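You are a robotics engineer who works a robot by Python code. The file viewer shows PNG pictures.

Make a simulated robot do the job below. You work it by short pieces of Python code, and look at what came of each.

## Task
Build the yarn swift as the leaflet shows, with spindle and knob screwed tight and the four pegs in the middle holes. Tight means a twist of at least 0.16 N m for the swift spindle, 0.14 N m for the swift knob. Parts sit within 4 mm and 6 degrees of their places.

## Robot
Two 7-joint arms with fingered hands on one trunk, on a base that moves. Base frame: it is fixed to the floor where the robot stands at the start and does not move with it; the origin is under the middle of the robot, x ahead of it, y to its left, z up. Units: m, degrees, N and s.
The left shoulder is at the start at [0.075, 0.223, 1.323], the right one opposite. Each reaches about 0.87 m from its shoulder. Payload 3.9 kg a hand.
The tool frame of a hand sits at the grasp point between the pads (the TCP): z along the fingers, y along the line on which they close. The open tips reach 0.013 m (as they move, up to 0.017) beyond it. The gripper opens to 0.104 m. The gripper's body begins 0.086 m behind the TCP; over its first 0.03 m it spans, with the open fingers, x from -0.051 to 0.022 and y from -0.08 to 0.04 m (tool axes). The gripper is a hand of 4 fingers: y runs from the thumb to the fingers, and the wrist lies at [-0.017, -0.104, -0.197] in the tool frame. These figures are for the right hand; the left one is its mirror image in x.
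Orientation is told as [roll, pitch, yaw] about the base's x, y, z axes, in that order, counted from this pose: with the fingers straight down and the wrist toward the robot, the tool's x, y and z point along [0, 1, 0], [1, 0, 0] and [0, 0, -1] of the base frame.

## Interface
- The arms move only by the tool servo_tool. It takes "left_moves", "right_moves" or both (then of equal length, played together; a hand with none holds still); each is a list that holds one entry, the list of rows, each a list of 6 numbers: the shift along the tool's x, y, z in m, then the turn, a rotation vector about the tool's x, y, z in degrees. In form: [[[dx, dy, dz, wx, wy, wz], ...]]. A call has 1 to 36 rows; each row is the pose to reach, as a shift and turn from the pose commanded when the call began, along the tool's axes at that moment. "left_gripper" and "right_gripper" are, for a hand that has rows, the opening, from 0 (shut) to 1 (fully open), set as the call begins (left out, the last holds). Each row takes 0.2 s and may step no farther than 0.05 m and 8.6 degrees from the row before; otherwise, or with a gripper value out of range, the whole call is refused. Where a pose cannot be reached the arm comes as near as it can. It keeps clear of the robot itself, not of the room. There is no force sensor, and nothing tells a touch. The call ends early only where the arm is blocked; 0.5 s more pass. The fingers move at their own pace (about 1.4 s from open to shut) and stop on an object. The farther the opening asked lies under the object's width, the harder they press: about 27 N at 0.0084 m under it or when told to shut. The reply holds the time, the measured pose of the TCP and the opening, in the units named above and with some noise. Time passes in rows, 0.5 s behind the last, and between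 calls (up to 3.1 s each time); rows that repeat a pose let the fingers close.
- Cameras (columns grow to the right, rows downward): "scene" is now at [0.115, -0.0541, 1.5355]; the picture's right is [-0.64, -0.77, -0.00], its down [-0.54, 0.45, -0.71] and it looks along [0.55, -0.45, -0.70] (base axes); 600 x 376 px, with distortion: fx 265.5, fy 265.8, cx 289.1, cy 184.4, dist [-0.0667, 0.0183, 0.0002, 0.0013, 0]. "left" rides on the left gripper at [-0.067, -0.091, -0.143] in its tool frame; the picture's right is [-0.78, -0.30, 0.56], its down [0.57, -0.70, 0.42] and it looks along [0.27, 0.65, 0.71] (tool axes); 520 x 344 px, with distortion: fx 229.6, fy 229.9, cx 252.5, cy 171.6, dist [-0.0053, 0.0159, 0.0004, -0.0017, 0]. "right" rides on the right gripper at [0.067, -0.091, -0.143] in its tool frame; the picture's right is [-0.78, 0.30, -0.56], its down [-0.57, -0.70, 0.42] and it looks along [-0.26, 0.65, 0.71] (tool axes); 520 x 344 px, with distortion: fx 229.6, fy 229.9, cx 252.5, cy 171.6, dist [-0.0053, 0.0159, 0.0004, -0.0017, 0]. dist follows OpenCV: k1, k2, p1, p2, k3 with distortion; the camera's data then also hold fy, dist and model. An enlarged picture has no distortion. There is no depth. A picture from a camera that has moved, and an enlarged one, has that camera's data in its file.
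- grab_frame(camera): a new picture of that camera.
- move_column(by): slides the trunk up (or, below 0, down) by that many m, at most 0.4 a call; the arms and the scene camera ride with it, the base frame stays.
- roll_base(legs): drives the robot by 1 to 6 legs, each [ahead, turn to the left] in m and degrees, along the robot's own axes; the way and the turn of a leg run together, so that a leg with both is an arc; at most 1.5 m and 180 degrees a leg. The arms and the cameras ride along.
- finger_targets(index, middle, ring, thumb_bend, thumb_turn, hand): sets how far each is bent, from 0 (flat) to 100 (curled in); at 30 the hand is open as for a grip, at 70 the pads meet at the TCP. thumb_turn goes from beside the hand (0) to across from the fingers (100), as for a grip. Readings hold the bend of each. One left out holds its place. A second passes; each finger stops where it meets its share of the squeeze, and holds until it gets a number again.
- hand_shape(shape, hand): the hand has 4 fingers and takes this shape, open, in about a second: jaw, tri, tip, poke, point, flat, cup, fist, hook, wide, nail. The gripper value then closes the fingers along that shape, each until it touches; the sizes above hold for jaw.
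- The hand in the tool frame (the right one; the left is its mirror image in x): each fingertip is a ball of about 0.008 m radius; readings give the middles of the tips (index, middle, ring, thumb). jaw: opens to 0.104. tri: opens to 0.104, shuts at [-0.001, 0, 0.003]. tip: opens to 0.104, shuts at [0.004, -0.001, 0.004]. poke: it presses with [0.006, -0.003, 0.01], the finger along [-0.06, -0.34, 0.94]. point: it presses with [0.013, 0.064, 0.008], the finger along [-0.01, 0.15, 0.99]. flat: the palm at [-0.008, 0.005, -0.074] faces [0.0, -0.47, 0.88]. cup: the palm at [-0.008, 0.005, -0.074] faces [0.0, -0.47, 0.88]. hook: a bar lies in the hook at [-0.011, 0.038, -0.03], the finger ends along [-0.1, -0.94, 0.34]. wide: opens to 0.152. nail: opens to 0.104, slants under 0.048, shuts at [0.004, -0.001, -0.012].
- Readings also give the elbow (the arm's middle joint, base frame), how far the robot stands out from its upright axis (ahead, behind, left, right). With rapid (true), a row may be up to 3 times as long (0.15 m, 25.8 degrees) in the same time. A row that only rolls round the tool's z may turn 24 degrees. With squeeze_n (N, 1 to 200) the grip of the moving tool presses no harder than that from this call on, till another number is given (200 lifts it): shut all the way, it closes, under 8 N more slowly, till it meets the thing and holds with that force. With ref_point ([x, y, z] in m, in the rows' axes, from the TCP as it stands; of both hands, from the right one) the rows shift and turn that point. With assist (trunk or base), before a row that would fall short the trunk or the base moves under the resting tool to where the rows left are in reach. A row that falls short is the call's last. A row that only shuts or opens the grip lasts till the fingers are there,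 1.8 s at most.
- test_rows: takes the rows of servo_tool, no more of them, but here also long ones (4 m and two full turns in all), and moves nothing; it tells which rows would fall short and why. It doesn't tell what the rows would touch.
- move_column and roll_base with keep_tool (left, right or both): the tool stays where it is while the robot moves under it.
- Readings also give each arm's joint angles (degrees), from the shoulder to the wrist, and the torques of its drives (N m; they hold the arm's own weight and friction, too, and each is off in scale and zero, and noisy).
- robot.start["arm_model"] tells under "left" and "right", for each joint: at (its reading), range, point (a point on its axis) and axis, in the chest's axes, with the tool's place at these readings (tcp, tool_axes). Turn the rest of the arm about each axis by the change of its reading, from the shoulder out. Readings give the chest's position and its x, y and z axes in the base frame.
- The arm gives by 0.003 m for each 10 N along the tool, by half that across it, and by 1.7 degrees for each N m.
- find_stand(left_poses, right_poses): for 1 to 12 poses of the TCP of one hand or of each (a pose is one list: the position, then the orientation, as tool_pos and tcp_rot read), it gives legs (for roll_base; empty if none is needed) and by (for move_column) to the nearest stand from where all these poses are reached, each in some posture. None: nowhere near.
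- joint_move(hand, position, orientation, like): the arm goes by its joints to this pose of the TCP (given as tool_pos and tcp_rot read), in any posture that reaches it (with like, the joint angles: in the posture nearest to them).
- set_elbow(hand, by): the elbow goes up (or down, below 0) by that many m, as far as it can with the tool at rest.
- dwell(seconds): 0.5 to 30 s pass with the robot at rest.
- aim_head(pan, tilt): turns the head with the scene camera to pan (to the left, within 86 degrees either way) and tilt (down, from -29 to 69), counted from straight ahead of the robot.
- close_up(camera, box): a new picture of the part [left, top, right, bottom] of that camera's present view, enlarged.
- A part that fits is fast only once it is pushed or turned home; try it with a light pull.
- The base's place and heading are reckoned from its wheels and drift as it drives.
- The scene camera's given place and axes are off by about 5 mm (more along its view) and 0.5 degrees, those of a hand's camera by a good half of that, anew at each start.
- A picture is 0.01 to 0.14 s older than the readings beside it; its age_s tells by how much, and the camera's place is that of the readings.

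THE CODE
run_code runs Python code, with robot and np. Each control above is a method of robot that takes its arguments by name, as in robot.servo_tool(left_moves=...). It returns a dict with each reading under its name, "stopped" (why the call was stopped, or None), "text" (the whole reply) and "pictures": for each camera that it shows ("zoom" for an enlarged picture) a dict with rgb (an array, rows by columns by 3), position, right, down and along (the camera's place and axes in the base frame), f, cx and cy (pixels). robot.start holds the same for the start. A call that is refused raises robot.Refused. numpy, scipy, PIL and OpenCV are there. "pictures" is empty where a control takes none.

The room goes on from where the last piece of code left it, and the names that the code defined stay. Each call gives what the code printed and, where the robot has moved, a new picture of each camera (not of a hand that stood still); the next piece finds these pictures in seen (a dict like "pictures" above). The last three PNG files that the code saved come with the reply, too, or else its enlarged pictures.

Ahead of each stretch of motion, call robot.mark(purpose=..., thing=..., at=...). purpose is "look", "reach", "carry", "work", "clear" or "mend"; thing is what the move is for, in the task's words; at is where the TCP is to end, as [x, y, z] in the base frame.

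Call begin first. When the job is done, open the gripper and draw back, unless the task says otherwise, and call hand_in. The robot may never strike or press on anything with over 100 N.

Request:
begin()

```text
The code runs in /workdir/runs/start0.
time_s: 0.0
left_tool_pos: [0.4318, -0.074, 1.0474]
left_tcp_rot: [0.0, 0.0, 0.0]
left_grip_width: 0.1036
left_shape: jaw
left_bend: [30.0, 30.0, 30.0, 30.0, 98.0]
left_fingertips: [[-0.012, 0.0594, 0.003], [0.0109, 0.0601, 0.0033], [0.0351, 0.0603, -0.0003], [0.0, -0.0598, 0.0014]]
left_joint angles: [14.2, -4.7, -54.5, 113.2, -23.5, -103.4, 50.1]
left_joint torques: [7.63, -7.63, 1.13, 7.52, -1.14, 0.44, 0.07]
left_elbow: [0.1552, 0.1697, 1.0478]
right_tool_pos: [0.2174, -0.6864, 1.1321]
right_tcp_rot: [0.0, 0.0, 0.0]
right_grip_width: 0.1037
right_shape: jaw
right_bend: [30.0, 30.0, 30.0, 30.0, 98.0]
right_fingertips: [[0.0127, 0.0595, 0.0027], [-0.011, 0.0596, 0.0035], [-0.034, 0.0588, -0.0004], [-0.001, -0.0608, 0.0007]]
right_joint angles: [-38.5, 47.7, 69.2, 103.6, 85.5, -88.7, -33.0]
right_joint torques: [-1.57, 12.45, 7.93, 3.81, -0.18, 0.71, 0.09]
right_elbow: [-0.0824, -0.438, 1.1946]
trunk travel left (down, up): [-0.775, 0.165]
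robot x, y, heading: [-0.0018, -0.0002, 0.4]
stands out: [0.509, 0.236, 0.286, 0.75]
chest position: [0.0008, 0.0004, 1.3219]
chest axes: [[1.0, 0.0, -0.0001], [0.0, 1.0, 0.0002], [0.0001, -0.0002, 1.0]]
head pan, tilt: [-39.6, 44.6]
at 0 s; pictures: scene, right, left
```

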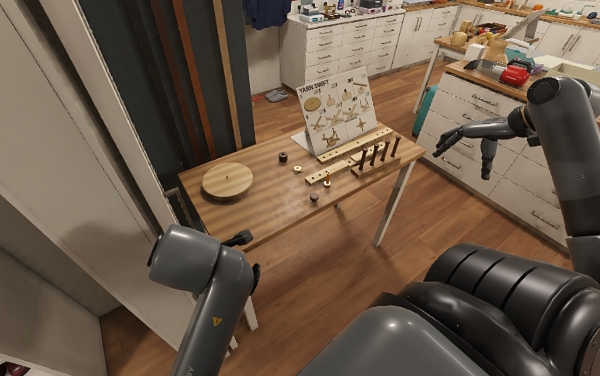

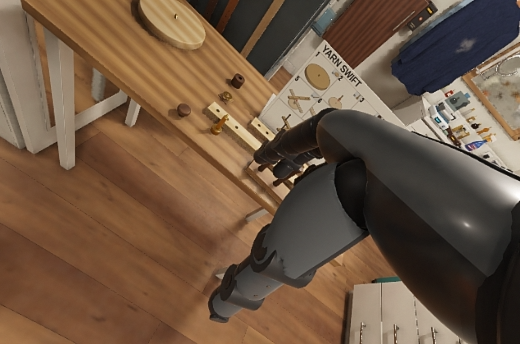

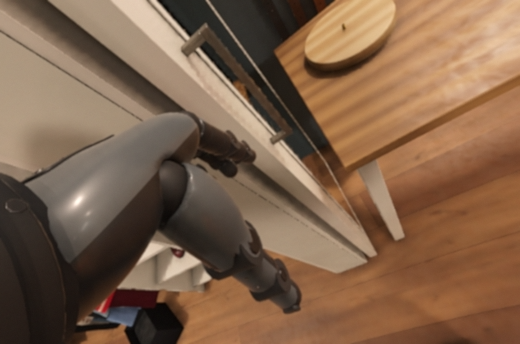

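```python
from PIL import Image
import cv2
print(robot.start.keys())
print(robot.start['arm_model'])
for k,v in robot.start['pictures'].items():
    print(k,{a:(b if a!='rgb' else b.shape) for a,b in v.items()})
r1=robot.close_up(camera='scene',box=[290,60,390,160])
r2=robot.close_up(camera='scene',box=[270,120,410,210])
r3=robot.close_up(camera='scene',box=[170,130,310,220])
print(r1['text'])
print({a:(b if a!='rgb' else b.shape) for a,b in r1['pictures']['zoom'].items()})
```

```text
dict_keys(['stopped', 'text', 'time_s', 'left_tool_pos', 'left_tcp_rot', 'left_grip_width', 'left_shape', 'left_bend', 'left_fingertips', 'left_joint angles', 'left_joint torques', 'left_elbow', 'right_tool_pos', 'right_tcp_rot', 'right_grip_width', 'right_shape', 'right_bend', 'right_fingertips', 'right_joint angles', 'right_joint torques', 'right_elbow', 'trunk travel left (down, up)', 'robot x, y, heading', 'stands out', 'chest position', 'chest axes', 'head pan, tilt', 'pictures', 'arm_model'])
{'left': {'at': [14.22, -4.74, -54.54, 113.22, -23.5, -103.44, 50.11], 'range': [[-66.0, 170.0], [-23.0, 147.0], [-147.0, 147.0], [2.0, 144.0], [-164.0, 164.0], [-115.0, 115.0], [-172.0, 172.0]], 'point': [[0.0699, 0.1538, 0.0], [0.0749, 0.2232, 0.0006], [0.0947, 0.2153, -0.0835], [0.1554, 0.1714, -0.2739], [0.2064, 0.0776, -0.2369], [0.3272, -0.0559, -0.0785], [0.3603, -0.0559, -0.1224]], 'axis': [[0.0, -0.9554, -0.2953], [0.9693, -0.0725, 0.2348], [-0.228, 0.0912, 0.9694], [-0.8428, -0.5171, -0.1495], [-0.3583, 0.7462, -0.5611], [-0.6127, -0.6414, -0.4617], [-0.6019, 0.0001, 0.7986]], 'slides': [False, False, False, False, False, False, False], 'tcp': [0.4317, -0.0727, -0.275], 'tool_axes': [[0.0, 1.0, -0.0001], [1.0, 0.0, 0.0001], [0.0001, -0.0001, -1.0]]}, 'right': {'at': [-38.53, 47.7, 69.17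, 103.6, 85.46, -88.68, -32.95], 'range': [[-66.0, 170.0], [-23.0, 147.0], [-147.0, 147.0], [2.0, 144.0], [-164.0, 164.0], [-115.0, 115.0], [-172.0, 172.0]], 'point': [[0.0699, -0.1532, 0.0001], [0.0571, -0.2214, 0.0044], [0.0106, -0.2808, -0.0384], [-0.081, -0.4409, -0.127], [-0.0179, -0.5251, -0.0856], [0.1138, -0.7027, 0.0071], [0.1469, -0.7028, -0.0369]], 'axis': [[0.0, -0.9553, 0.2957], [-0.7823, 0.1842, 0.595], [-0.5366, -0.6843, -0.4937], [-0.6188, -0.0787, 0.7816], [0.6839, -0.5436, 0.4866], [-0.4343, -0.8392, -0.3272], [0.6018, -0.0001, -0.7986]], 'slides': [False, False, False, False, False, False, False], 'tcp': [0.2183, -0.686, -0.1895], 'tool_axes': [[-0.0001, 1.0, -0.0002], [1.0, 0.0001, 0.0], [0.0, -0.0002, -1.0]]}}
scene {'position': array([ 0.115 , -0.0541,  1.5355]), 'right': array([-6.379e-01, -7.701e-01, -1.000e-04]), 'down': array([-0.5405,  0.4478, -0.7123]), 'along': array([ 0.5486, -0.4543, -0.7019]), 'f': 265.5, 'cx': 289.1, 'cy': 184.4, 'fy': 265.8, 'dist': array([-0.0667,  0.0183,  0.0002,  0.0013,  0.    ]), 'model': 'radial', 'age_s': 0.11, 'rgb': (376, 600, 3)}
right {'position': array([ 0.1287, -0.6194,  1.2755]), 'right': array([ 0.2953, -0.7757,  0.5577]), 'down': array([-0.7014, -0.5724, -0.4247]), 'along': array([ 0.6487, -0.2657, -0.7131]), 'f': 229.6, 'cx': 252.5, 'cy': 171.6, 'fy': 229.9, 'dist': array([-0.0053,  0.0159,  0.0004, -0.0017,  0.    ]), 'model': 'radial', 'age_s': 0.104, 'rgb': (344, 520, 3)}
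left {'position': array([ 0.3415, -0.1401,  1.1893]), 'right': array([-0.2966, -0.775 , -0.5579]), 'down': array([-0.701 ,  0.5735, -0.4238]), 'along': array([ 0.6485,  0.2654, -0.7135]), 'f': 229.6, 'cx': 252.5, 'cy': 171.6, 'fy': 229.9, 'dist': array([-0.0053,  0.0159,  0.0004, -0.0017,  0.    ]), 'model': 'radial', 'age_s': 0.114, 'rgb': (344, 520, 3)}
3.67 times; it has an f, cx and cy of its own
{'position': array([ 0.115 , -0.0541,  1.5355]), 'right': array([-6.379e-01, -7.701e-01, -1.000e-04]), 'down': array([-0.5405,  0.4478, -0.7123]), 'along': array([ 0.5486, -0.4543, -0.7019]), 'f': 973.1, 'cx': 109.7, 'cy': 465.8, 'age_s': 0.11, 'rgb': (377, 600, 3)}
at 0 s; pictures: 002_zoom.png, 003_zoom.png, 004_zoom.png
```

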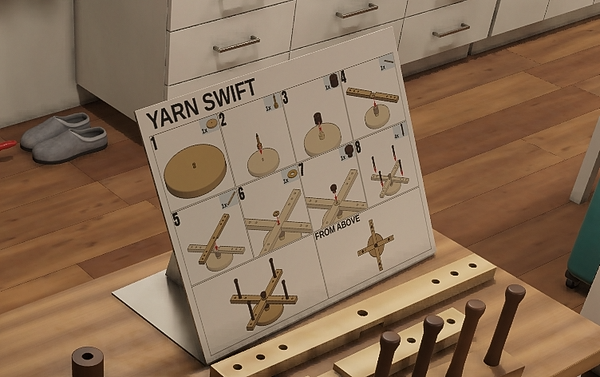

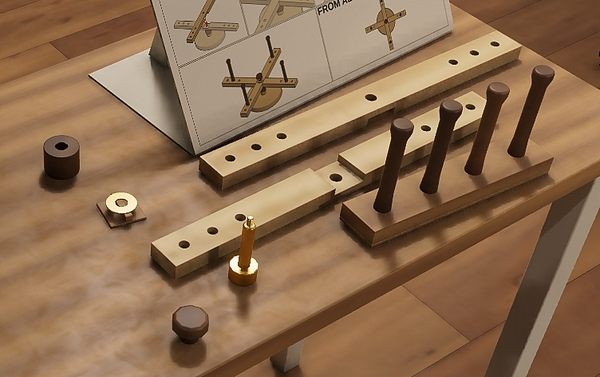

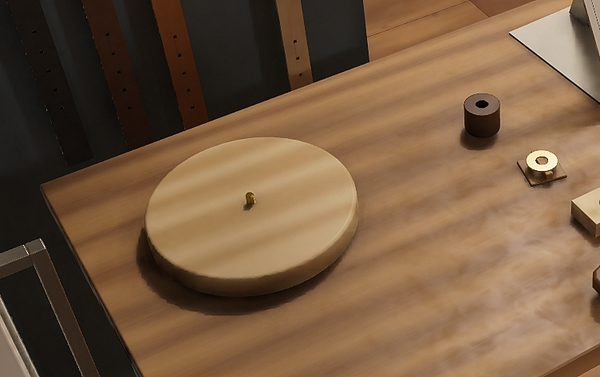

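```python
import os
print(os.getcwd(), os.listdir('.'))
def zoom(cam,box,name=None,scale=2):
    r=robot.close_up(camera=cam,box=[float(b) for b in box])
    p=r['pictures']['zoom']
    if name:
        im=Image.fromarray(p['rgb']); im=im.resize((im.width*scale,im.height*scale),Image.LANCZOS); im.save(name)
    return p
a=zoom('scene',[298,72,378,122],'a.png')
b=zoom('scene',[303,100,383,150],'b.png')
c=zoom('scene',[300,115,380,165],'c.png')
```

```text
/workdir/runs/start0 ['now.json', '.link', '.new', '.mark', '.shown', 'printed.txt', 'pics']
at 0 s; pictures: a.png, b.png, c.png
```

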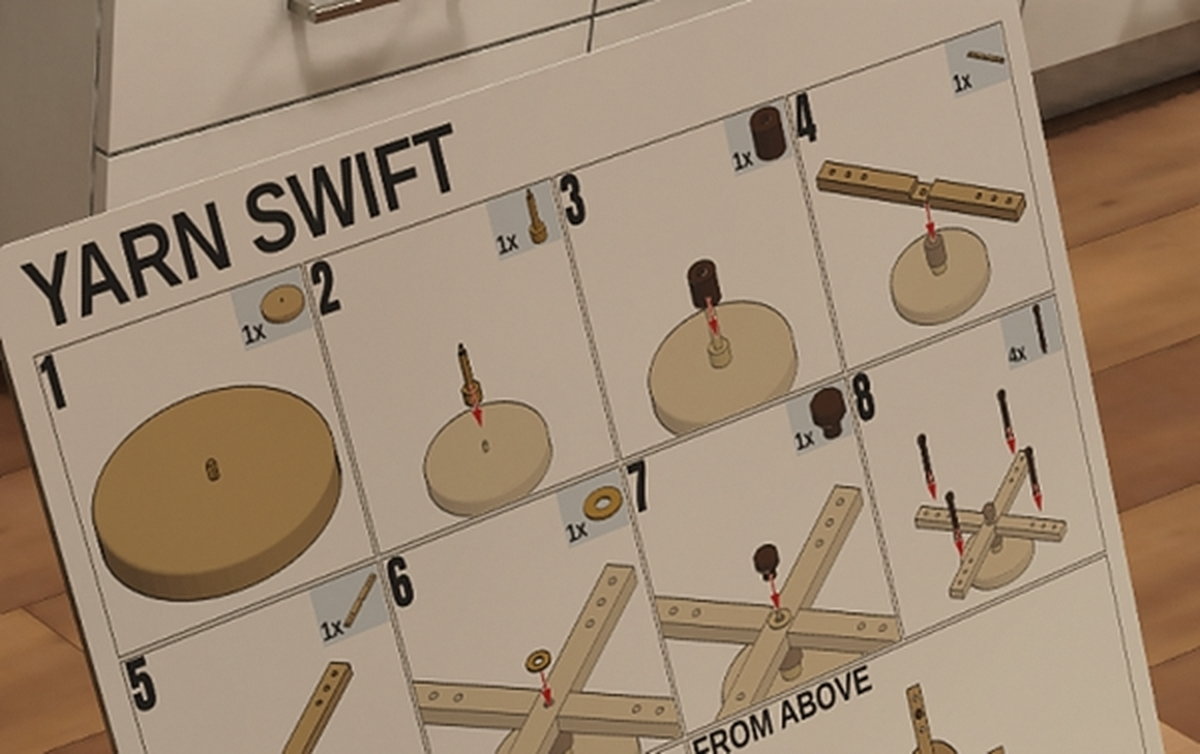

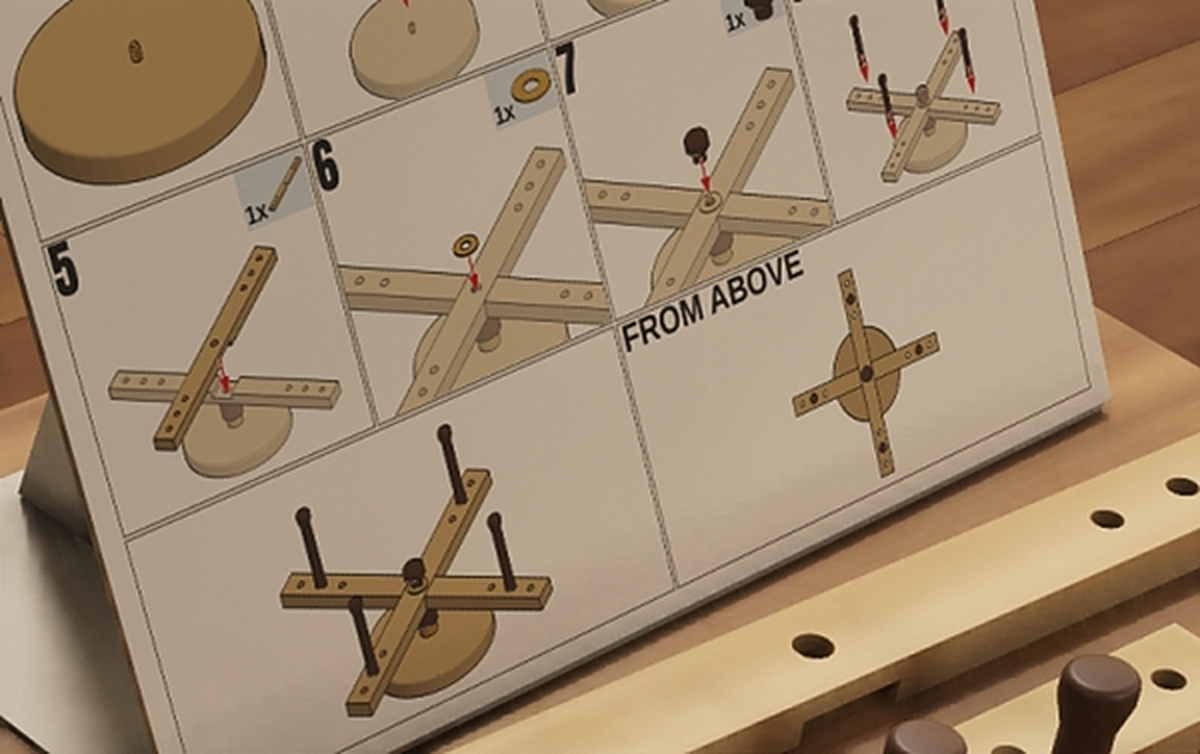

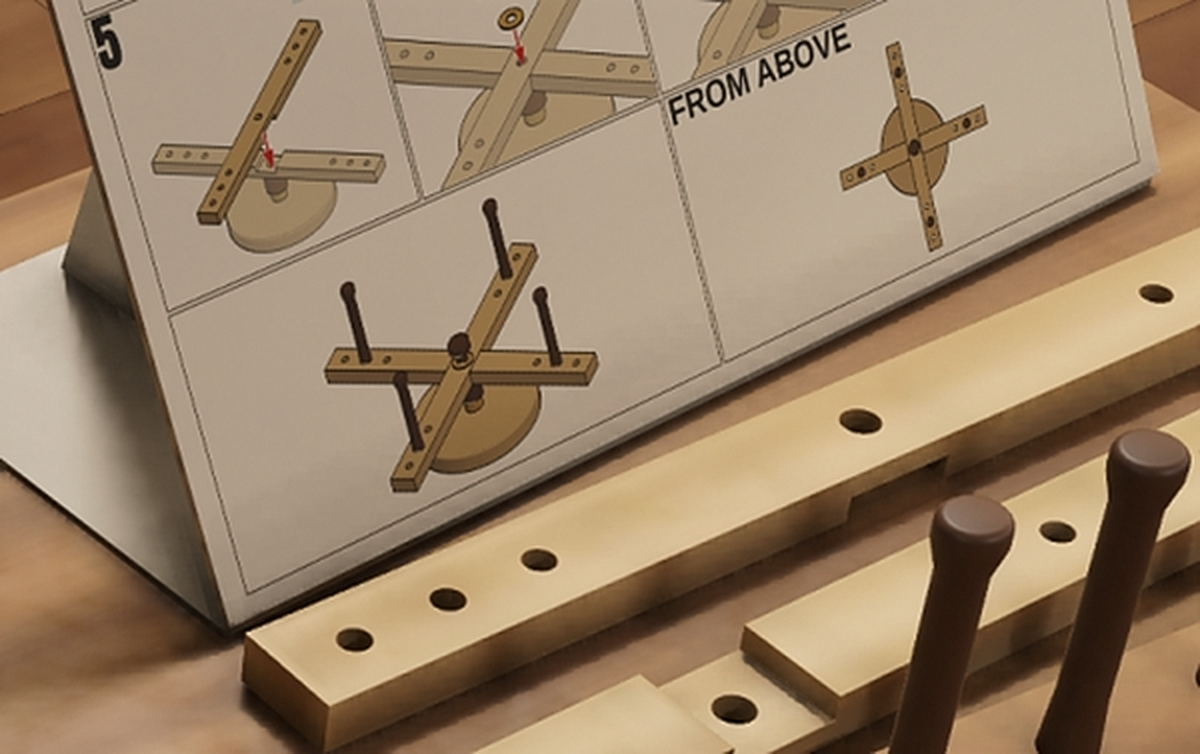

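```python
import json
def K(p): return np.array([[p['f'],0,p['cx']],[0,p.get('fy',p['f']),p['cy']],[0,0,1.]])
def Rc(p): 
    M=np.array([p['right'],p['down'],p['along']],float)
    U,S,Vt=np.linalg.svd(M); return U@Vt
def ray(p,uv):
    uv=np.array(uv,float).reshape(1,1,2)
    if 'dist' in p and p['dist'] is not None:
        n=cv2.undistortPointsIter(uv,K(p),np.array(p['dist'],float),None,None,(cv2.TERM_CRITERIA_COUNT|cv2.TERM_CRITERIA_EPS,50,1e-10))[0,0]
    else:
        n=np.array([(uv[0,0,0]-p['cx'])/p['f'],(uv[0,0,1]-p['cy'])/p.get('fy',p['f'])])
    d=Rc(p).T@np.array([n[0],n[1],1.]); return np.array(p['position'],float),d/np.linalg.norm(d)
def onz(p,uv,z):
    o,d=ray(p,uv); return o+d*(z-o[2])/d[2]
def proj(p,X):
    X=np.atleast_2d(np.array(X,float)); c=(X-np.array(p['position']))@Rc(p).T
    dist=np.array(p['dist'],float) if p.get('dist') is not None else np.zeros(5)
    uv,_=cv2.projectPoints(c,np.zeros(3),np.zeros(3),K(p),dist); uv=uv[:,0]
    return uv[0] if len(uv)==1 else uv
def tri(obs):
    A=np.zeros((3,3));b=np.zeros(3);rs=[]
    for p,uv in obs:
        o,d=ray(p,uv);M=np.eye(3)-np.outer(d,d);A+=M;b+=M@o;rs.append((o,M))
    X=np.linalg.solve(A,b); return X,[round(float(np.linalg.norm(M@(X-o)))*1000,1) for o,M in rs]
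def show(p,name,scale=2,pts=None,grid=False):
    im=cv2.resize(p['rgb'],None,fx=scale,fy=scale,interpolation=cv2.INTER_LANCZOS4).copy()
    if pts is not None:
        for X in pts:
            u=proj(p,X); c=((u+0.5)*scale-0.5)
            cv2.drawMarker(im,(int(round(c[0])),int(round(c[1]))),(0,255,0),cv2.MARKER_CROSS,9,1)
    Image.fromarray(im).save(name)
np.set_printoptions(precision=4,suppress=True,linewidth=150)
S1=zoom('scene',[270,145,350,207],'a.png')
R1=zoom('right',[165,65,275,145],'b.png')
R2=zoom('right',[120,0,230,70],'c.png')
print(S1['rgb'].shape,R1['rgb'].shape)
```

```text
(377, 600, 3) (347, 520, 3)
at 0 s; pictures: a.png, b.png, c.png
```

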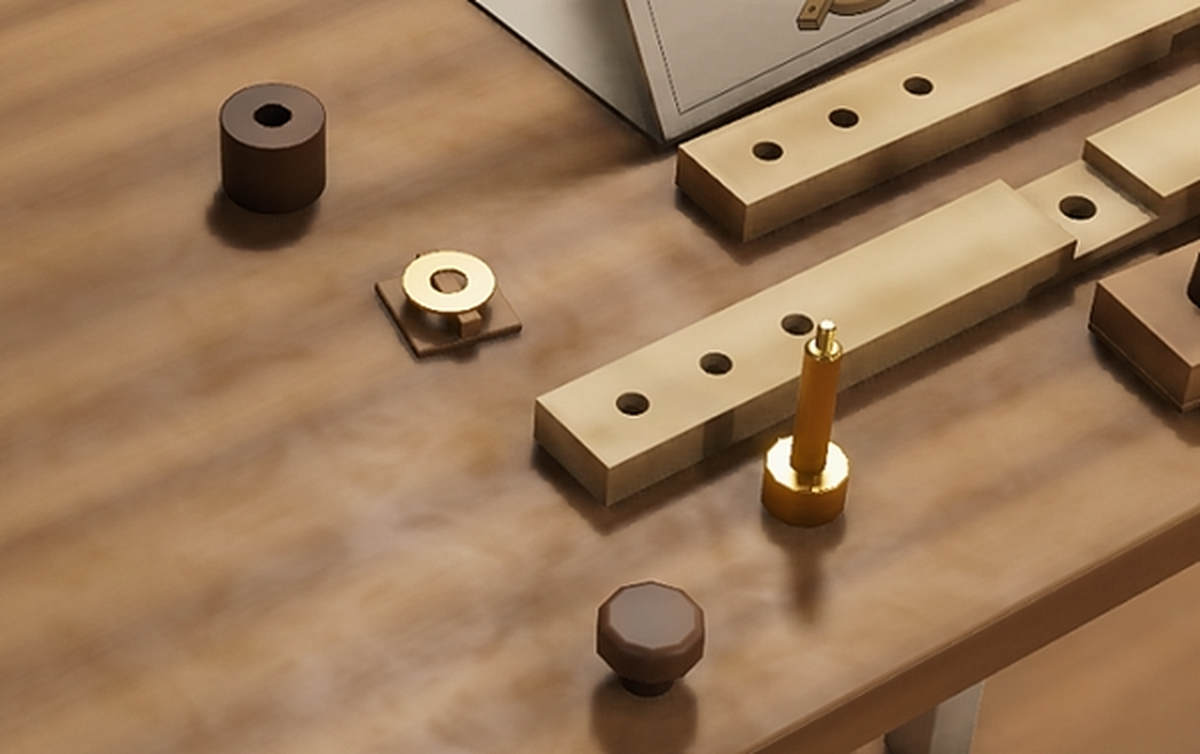

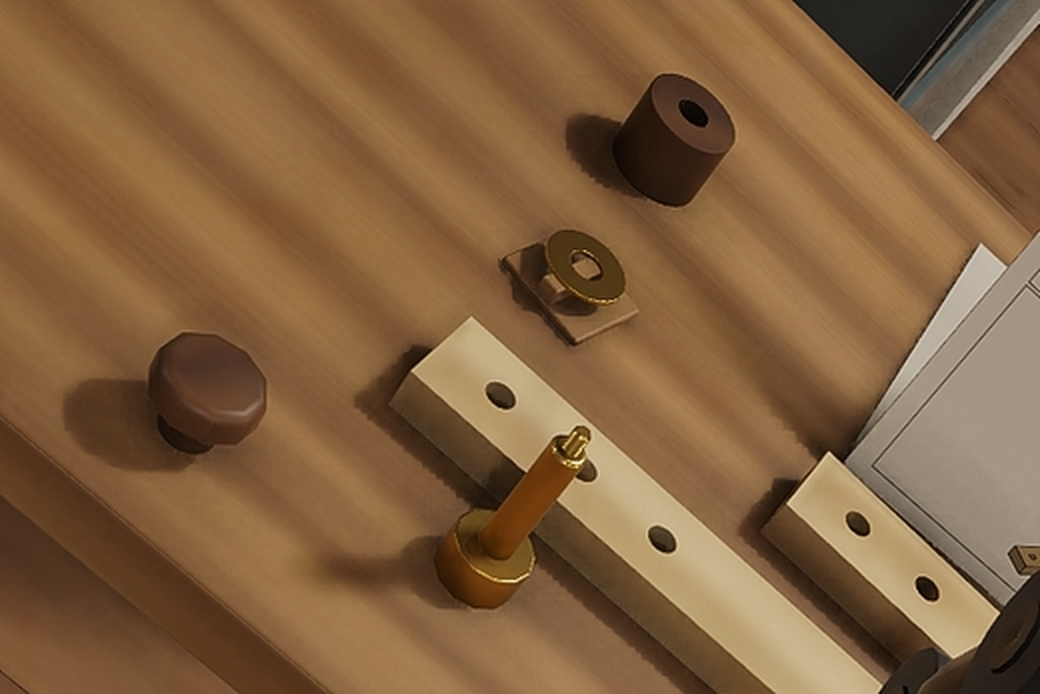

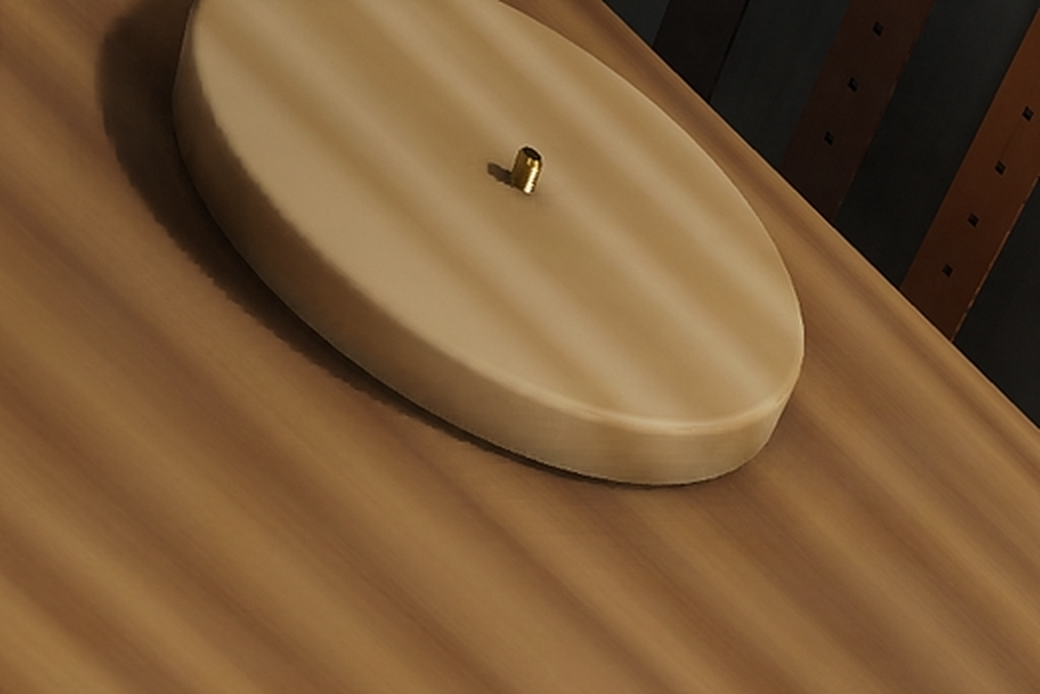

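```python
S2=zoom('scene',[195,155,265,205],'a.png')
L1=zoom('left',[295,0,405,75],'b.png')
S3=zoom('scene',[335,120,415,185],'c.png')
h=lambda u,v,s=2:((u+.5)/s-.5,(v+.5)/s-.5)
for n,a,b in [('spacer',(273,115),(693,113)),('washer',(449,281),(586,265)),('spindle tip',(827,325),(582,432)),('hole1',(632,403),(500,395)),('hole3',(797,324),(663,539)),('uh1',(767,151),(857,523)),('uh2',(843,118),(927,588)),('lc1',(536,399),(472,317)),('lc2',(609,467),(412,371)),('lc2 bottom',(607,505),(388,406)),('uc1',(679,146),(830,452)),('knob',(651,615),(213,374))]:
    print(n,tri([(S1,h(*a)),(R1,h(*b))]))
```

```text
spacer (array([ 0.8267, -0.6097,  0.8353]), [6.2, 6.2])
washer (array([ 0.7343, -0.612 ,  0.8176]), [5.6, 5.6])
spindle tip (array([ 0.592 , -0.6409,  0.8773]), [4.3, 4.3])
hole1 (array([ 0.6474, -0.6153,  0.8202]), [4.8, 4.8])
hole3 (array([ 0.6416, -0.686 ,  0.8191]), [5.4, 5.4])
uh1 (array([ 0.7135, -0.7441,  0.8201]), [6.1, 6.1])
uh2 (array([ 0.7102, -0.7795,  0.8196]), [6.4, 6.4])
lc1 (array([ 0.6693, -0.5929,  0.8202]), [5.2, 5.2])
lc2 (array([ 0.6303, -0.589 ,  0.8201]), [4.7, 4.7])
lc2 bottom (array([ 0.6298, -0.5891,  0.8025]), [4.2, 4.2])
uc1 (array([ 0.736 , -0.7223,  0.8201]), [6.5, 6.5])
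knob (array([ 0.5677, -0.5473,  0.8289]), [3.3, 3.3])
at 0 s; pictures: a.png, b.png, c.png
```

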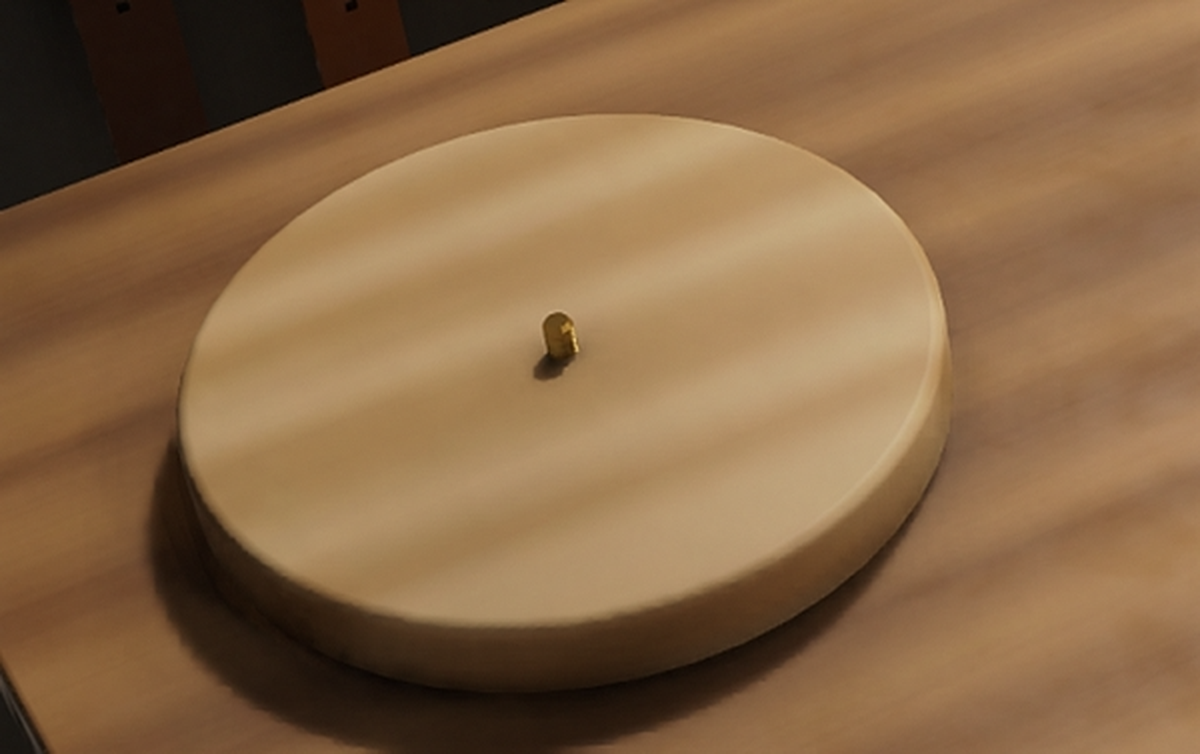

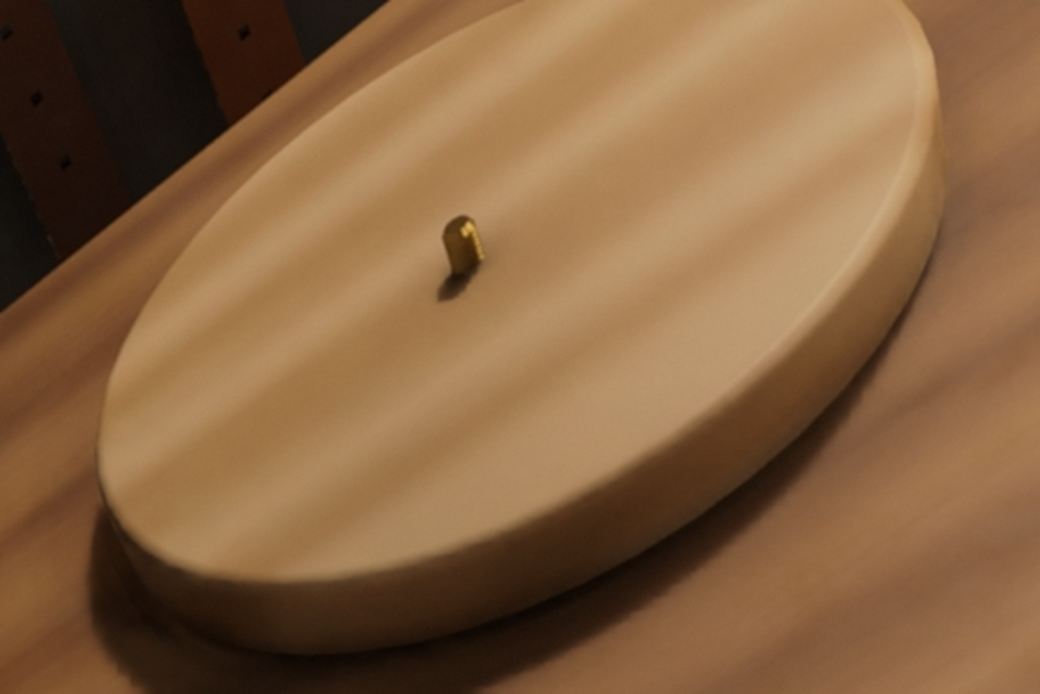

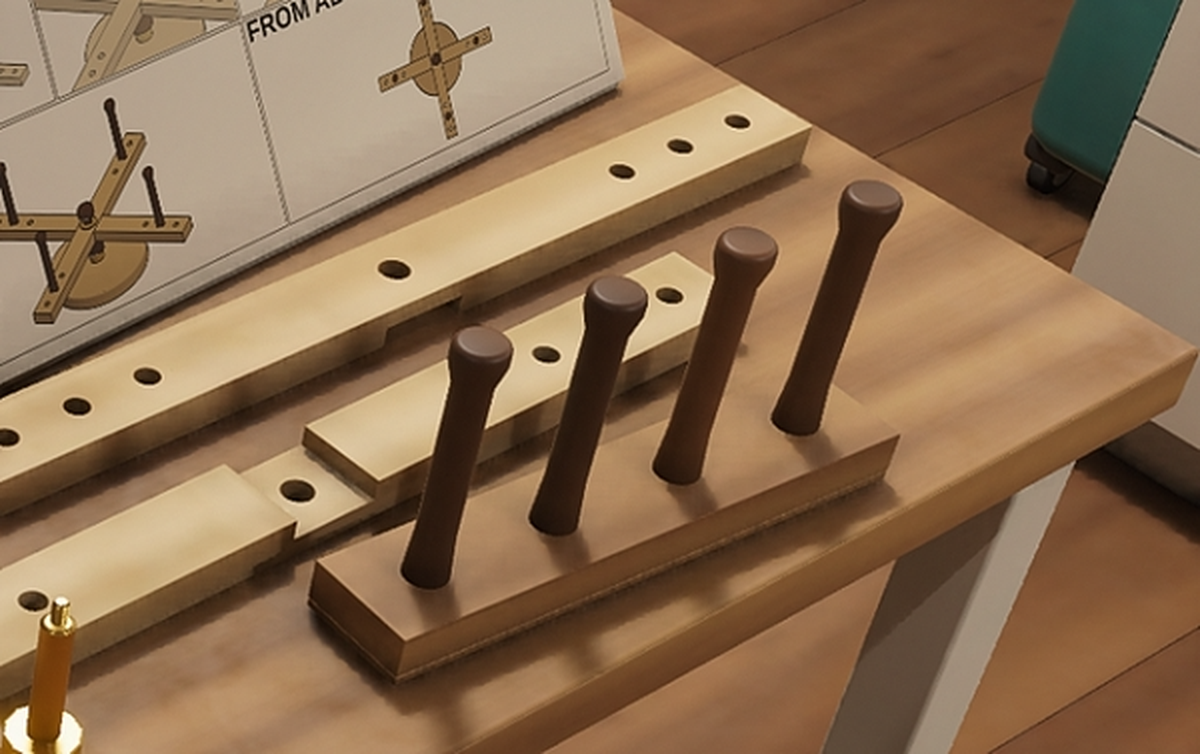

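```python
print('stud tip',tri([(S2,h(558,318)),(L1,h(460,221)),(R2,h(531,153))]))
print('stud tip',tri([(L1,h(460,221)),(R2,h(531,153))]))
print('stud foot',tri([(L1,h(467,266)),(R2,h(524,186))]))
sc=robot.start['pictures']['scene']; 
zt=0.80
for n,uv in [('corner far left',(178,174)),('near right',(426,151))]:
    print(n,onz(sc,uv,zt))
print('near right',onz(S3,h(1197,347),zt), 'edge',onz(S3,h(460,750),zt), onz(S3,h(620,10),zt))
le=robot.start['pictures']['left']
print('near left corner',onz(le,(346,168),zt),'far left',onz(le,(274,50),zt))
for n,uv in [('U c',(394,269)),('U r1',(622,171)),('U r2',(680,146)),('U r3',(737,121)),('U l3',(147,376)),('U l2',(77,406)),('L r3',(669,295)),('L r1',(546,354)),('L l3',(33,600))]:
    print(n,onz(S3,h(*uv),0.82))
print('L c',onz(S3,h(297,490),0.811))
for uv in [(426,572),(553,520),(677,470),(796,422)]: print('peg foot',onz(S3,h(*uv),0.822))
for uv in [(482,343),(617,294),(747,242),(872,197)]: print('peg top',onz(S3,h(*uv),0.93))
# rectified top view
def topview(p,z,x0,x1,y0,y1,res):
    xs=np.arange(x1,x0,-res); ys=np.arange(y1,y0,-res)
    X,Y=np.meshgrid(xs,ys,indexing='ij'); P=np.stack([X,Y,np.full_like(X,z)],-1).reshape(-1,3)
    uv=proj(p,P).reshape(len(xs),len(ys),2).astype(np.float32)
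    c=((P-p['position'])@Rc(p).T); bad=((c[:,2]<0.05)|(np.hypot(c[:,0],c[:,1])>1.6*c[:,2])).reshape(len(xs),len(ys)); uv[bad]=-10
    return cv2.remap(p['rgb'],uv[...,0],uv[...,1],cv2.INTER_CUBIC)
def gridit(im,x1,y1,res,step):
    im=im.copy()
    for x in np.arange(-3,3,step):
        r=int(round((x1-x)/res))
        if 0<=r<im.shape[0]: cv2.line(im,(0,r),(im.shape[1],r),(0,255,255),1); cv2.putText(im,'%.1f'%x,(2,r-2),0,0.4,(0,255,255))
    for y in np.arange(-3,3,step):
        c=int(round((y1-y)/res))
        if 0<=c<im.shape[1]: cv2.line(im,(c,0),(c,im.shape[0]),(0,255,255),1); cv2.putText(im,'%.1f'%y,(c+2,12),0,0.4,(0,255,255))
    return im
Image.fromarray(gridit(topview(sc,0.80,0.2,1.3,-1.5,0.2,0.0016),1.3,0.2,0.0016,0.2)).save('a.png')
Image.fromarray(gridit(topview(sc,0.0,-0.8,1.8,-2.4,0.8,0.003),1.8,0.8,0.003,0.4)).save('b.png')
show(sc,'c.png',2)
```

```text
stud tip (array([ 0.8476, -0.3505,  0.8465]), [5.7, 1.6, 4.4])
stud tip (array([ 0.8489, -0.3523,  0.8484]), [1.7, 1.7])
stud foot (array([ 0.8525, -0.3522,  0.8351]), [2.1, 2.1])
corner far left [ 1.0328 -0.213   0.8   ]
near right [ 0.4563 -1.1558  0.8   ]
near right [ 0.46  -1.164  0.8  ] edge [ 0.5007 -0.7558  0.8   ] [ 0.7644 -1.1956  0.8   ]
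near left corner [ 0.5658 -0.1651  0.8   ] far left [ 1.0544 -0.2201  0.8   ]
U c [ 0.6832 -0.9336  0.82  ]
U r1 [ 0.6677 -1.0609  0.82  ]
U r2 [ 0.6636 -1.095   0.82  ]
U r3 [ 0.6597 -1.1295  0.82  ]
U l3 [ 0.6983 -0.8061  0.82  ]
U l2 [ 0.7025 -0.772   0.82  ]
L r3 [ 0.6022 -1.004   0.82  ]
L r1 [ 0.6092 -0.9354  0.82  ]
L l3 [ 0.6351 -0.6802  0.82  ]
L c [ 0.6223 -0.8078  0.811 ]
peg foot [ 0.5549 -0.797   0.822 ]
peg foot [ 0.5439 -0.855   0.822 ]
peg foot [ 0.5326 -0.9134  0.822 ]
peg foot [ 0.5213 -0.9715  0.822 ]
peg top [ 0.5504 -0.7885  0.93  ]
peg top [ 0.5388 -0.845   0.93  ]
peg top [ 0.5289 -0.9038  0.93  ]
peg top [ 0.5172 -0.9602  0.93  ]
at 0 s; pictures: a.png, b.png, c.png
```

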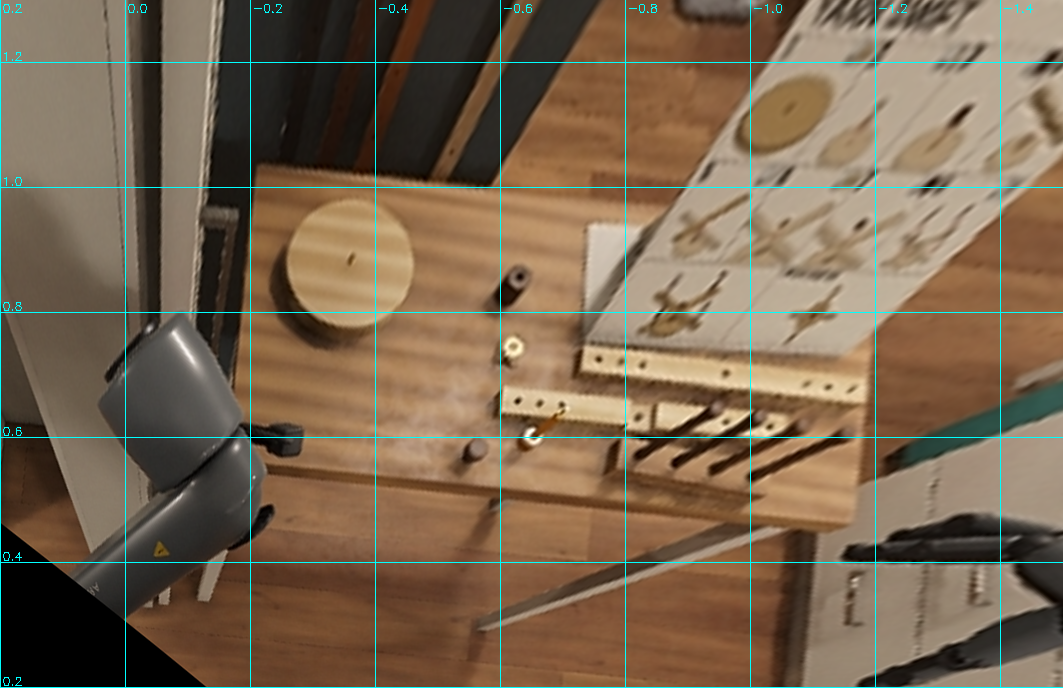

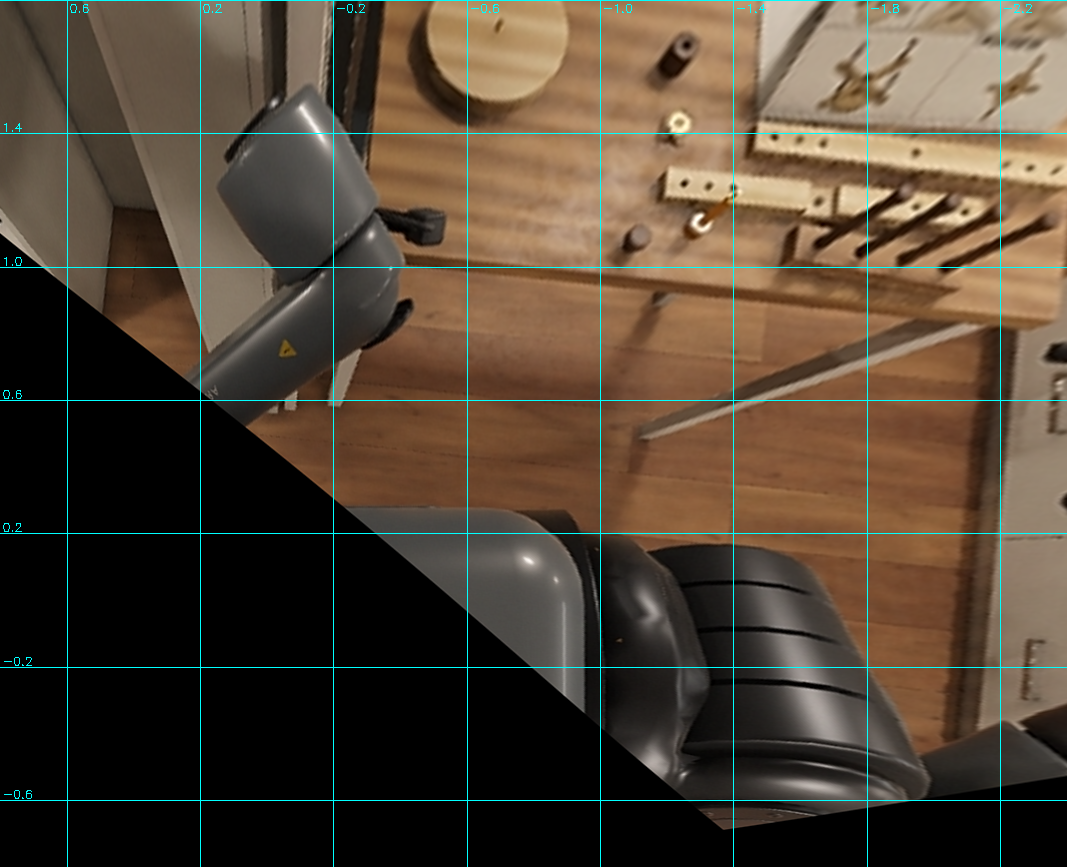

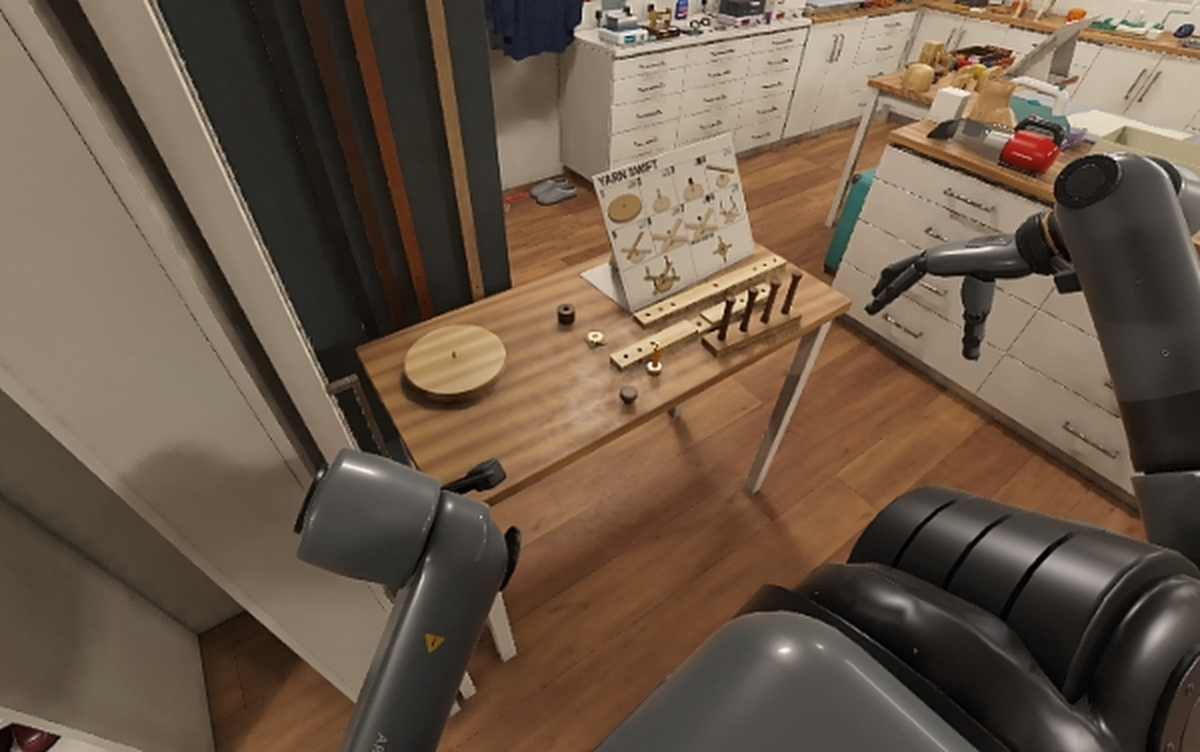

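```python
S4=zoom('scene',[110,150,250,280],'a.png')
L2=zoom('left',[160,10,420,280],'b.png')
S5=zoom('scene',[425,100,555,190],'c.png')
```

```text
at 0 s; pictures: a.png, b.png, c.png
```

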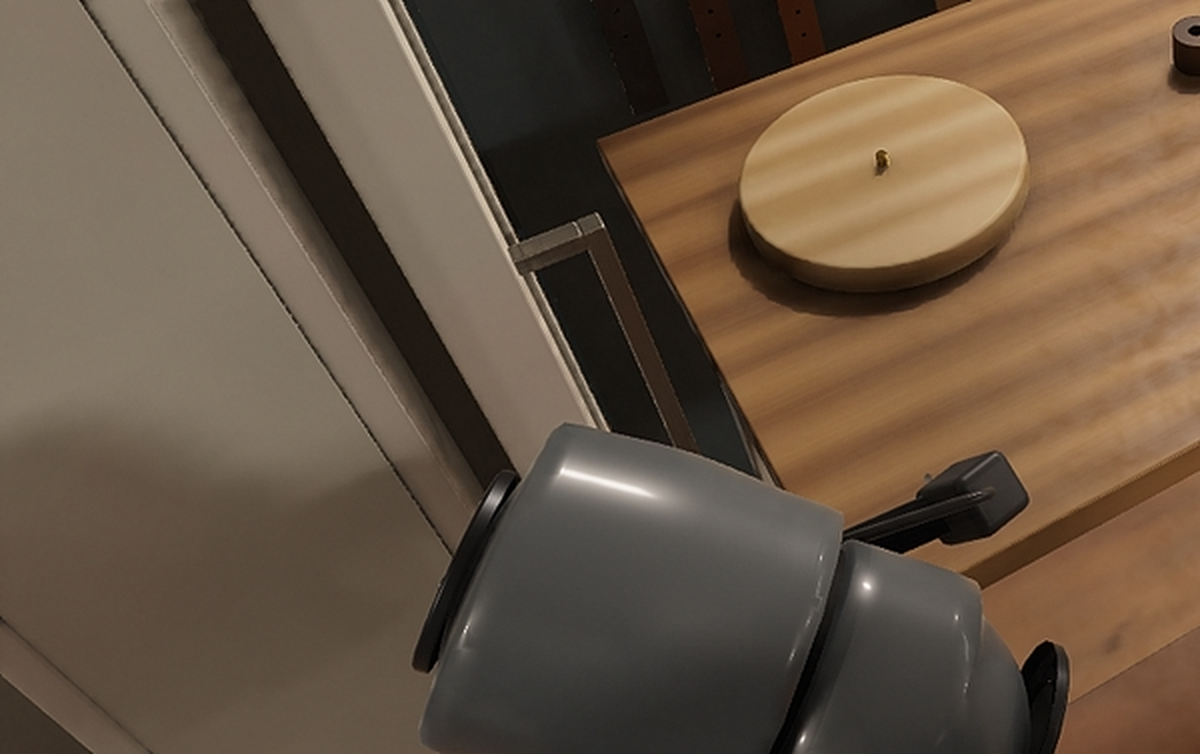

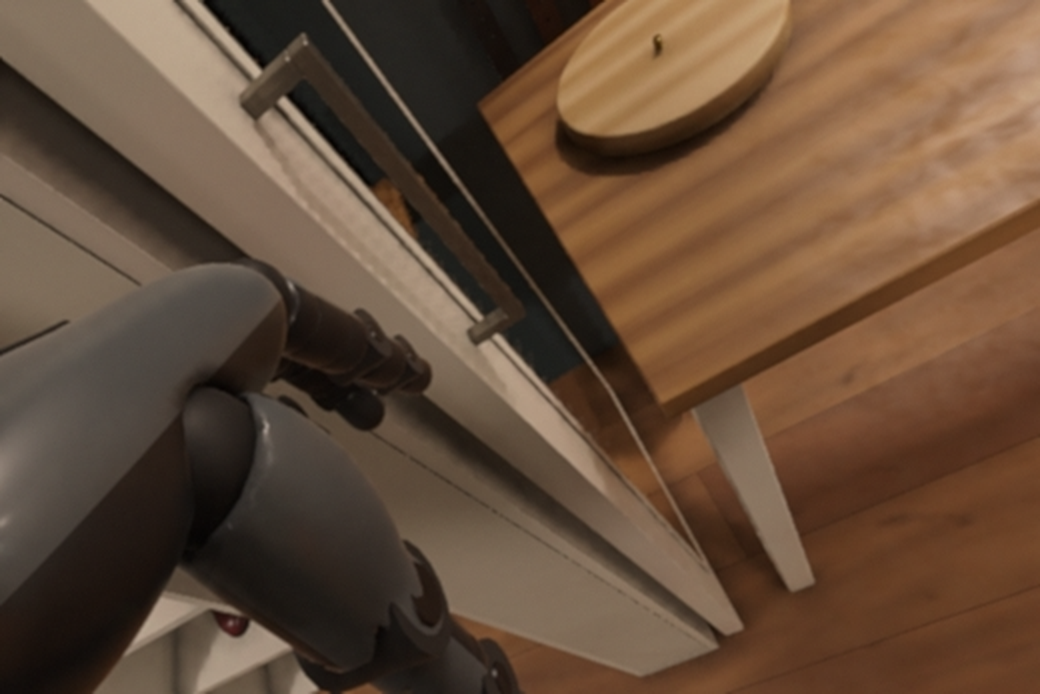

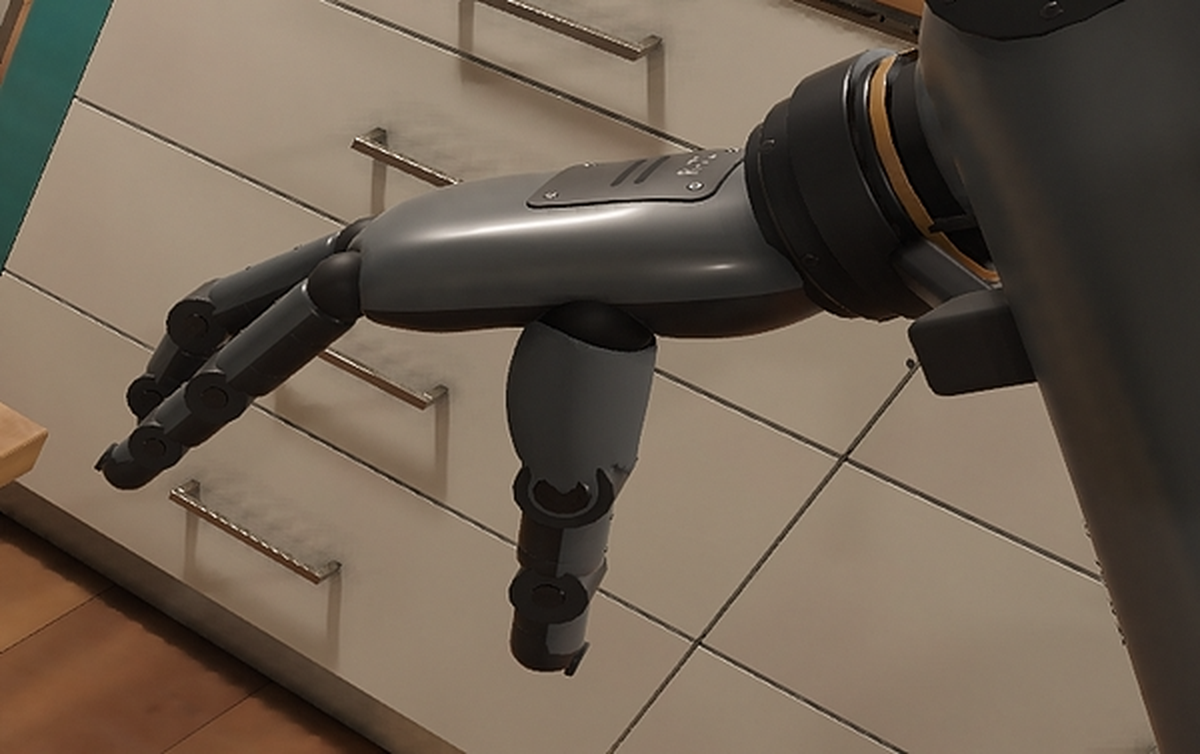

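```python
print('handle top',tri([(S4,h(598,213)),(L2,h(303,35))]))
print('handle root',tri([(S4,h(508,250)),(L2,h(240,100))]))
print('table far left',tri([(S4,h(598,139)),(L2,h(478,104))]))
for n,uv in [('door1 near',(724,637)),('door1 near r',(743,628)),('wall',(642,677)),('wall2',(720,648)),('leg',(792,592)),('far?',(590,360))]:
    print(n,onz(L2,h(*uv),0.0))
print(onz(sc,(100,316),0),onz(sc,(229,356),0),onz(sc,(237,347),0))
from scipy.spatial.transform import Rotation as Rot
AM=robot.start['arm_model']
def fk(hand,q,full=False):
    m=AM[hand]; R=np.eye(3); t=np.zeros(3); pts=[];axs=[]
    for i in range(7):
        a=np.array(m['axis'][i]); a=a/np.linalg.norm(a); p=np.array(m['point'][i])
        pw=R@p+t; aw=R@a; pts.append(pw); axs.append(aw)
        Ri=Rot.from_rotvec(aw*np.radians(q[i]-m['at'][i])).as_matrix()
        R=Ri@R; t=Ri@(t-pw)+pw
    P=R@np.array(m['tcp'])+t; T=R@np.array(m['tool_axes']).T
    return (P,T,np.array(pts),np.array(axs)) if full else (P,T)
R0=np.array([[0,1,0],[1,0,0],[0,0,-1.]]).T
def rpy2R(rpy): return Rot.from_euler('xyz',rpy,degrees=True).as_matrix()@R0
def R2rpy(R): return Rot.from_matrix(R@R0.T).as_euler('xyz',degrees=True)
for hand in ('left','right'):
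    P,T,pts,axs=fk(hand,[0,0,0,0,0,0,0],True); print(hand,P,'\n',pts,'\n',axs)
print(robot.find_stand(left_poses=[[0.85,-0.352,0.86,0,0,y] for y in (-90,-45,0,45,90)]))
print(robot.find_stand(right_poses=[[0.85,-0.352,0.86,0,0,y] for y in (-90,-45,0,45,90)]))
```

```text
handle top (array([ 0.5968, -0.1272,  1.117 ]), [1.0, 1.0])
handle root (array([ 0.6017, -0.0924,  1.1155]), [1.1, 1.1])
table far left (array([ 1.002 , -0.2094,  0.8272]), [3.3, 3.3])
door1 near [ 0.5818 -0.0516  0.    ]
door1 near r [ 0.5806 -0.0867  0.    ]
wall [0.5856 0.1096 0.    ]
wall2 [ 0.5696 -0.0355  0.    ]
leg [ 0.5946 -0.187   0.    ]
far? [ 1.2428 -0.1502  0.    ]
[1.1831 0.4513 0.    ] [ 0.5571 -0.0235  0.    ] [ 0.5668 -0.0776  0.    ]
left [ 0.0352  0.268  -0.8498] 
 [[ 0.0699  0.1538  0.    ]
 [ 0.0699  0.2234  0.    ]
 [ 0.0699  0.2234 -0.0868]
 [ 0.0998  0.2233 -0.2892]
 [ 0.0701  0.2233 -0.3982]
 [ 0.07    0.2848 -0.63  ]
 [ 0.07    0.2848 -0.685 ]] 
 [[ 0.     -0.9554 -0.2953]
 [ 1.      0.      0.0001]
 [-0.0001  0.0002  1.    ]
 [-0.     -1.      0.0002]
 [-0.      0.0002  1.    ]
 [ 0.     -1.      0.0002]
 [-0.0001  0.0002  1.    ]]
right [ 0.0352 -0.2677 -0.8498] 
 [[ 0.0699 -0.1532  0.0001]
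 [ 0.0699 -0.2227  0.0001]
 [ 0.0699 -0.2228 -0.0866]
 [ 0.0997 -0.2229 -0.2891]
 [ 0.0699 -0.2228 -0.3981]
 [ 0.07   -0.2844 -0.6299]
 [ 0.07   -0.2845 -0.6849]] 
 [[ 0.     -0.9553  0.2957]
 [-1.      0.     -0.0001]
 [ 0.0001 -0.0002 -1.    ]
 [-0.0001 -1.      0.0002]
 [ 0.0002 -0.0001 -1.    ]
 [-0.0002 -1.      0.0001]
 [ 0.0002 -0.0002 -1.    ]]
{'stopped': None, 'text': 'legs: [[0.0, -54.5], [0.6452, 0.0], [0.0, 54.5]]\nby: 0.0', 'legs': [[0.0, -54.5], [0.6452, 0.0], [0.0, 54.5]], 'by': 0.0, 'pictures': {}}
{'stopped': None, 'text': 'legs: [[0.0, -26.6], [0.3354, 0.0], [0.0, 26.6]]\nby: -0.2', 'legs': [[0.0, -26.6], [0.3354, 0.0], [0.0, 26.6]], 'by': -0.2, 'pictures': {}}
at 0 s; pictures: scene
```

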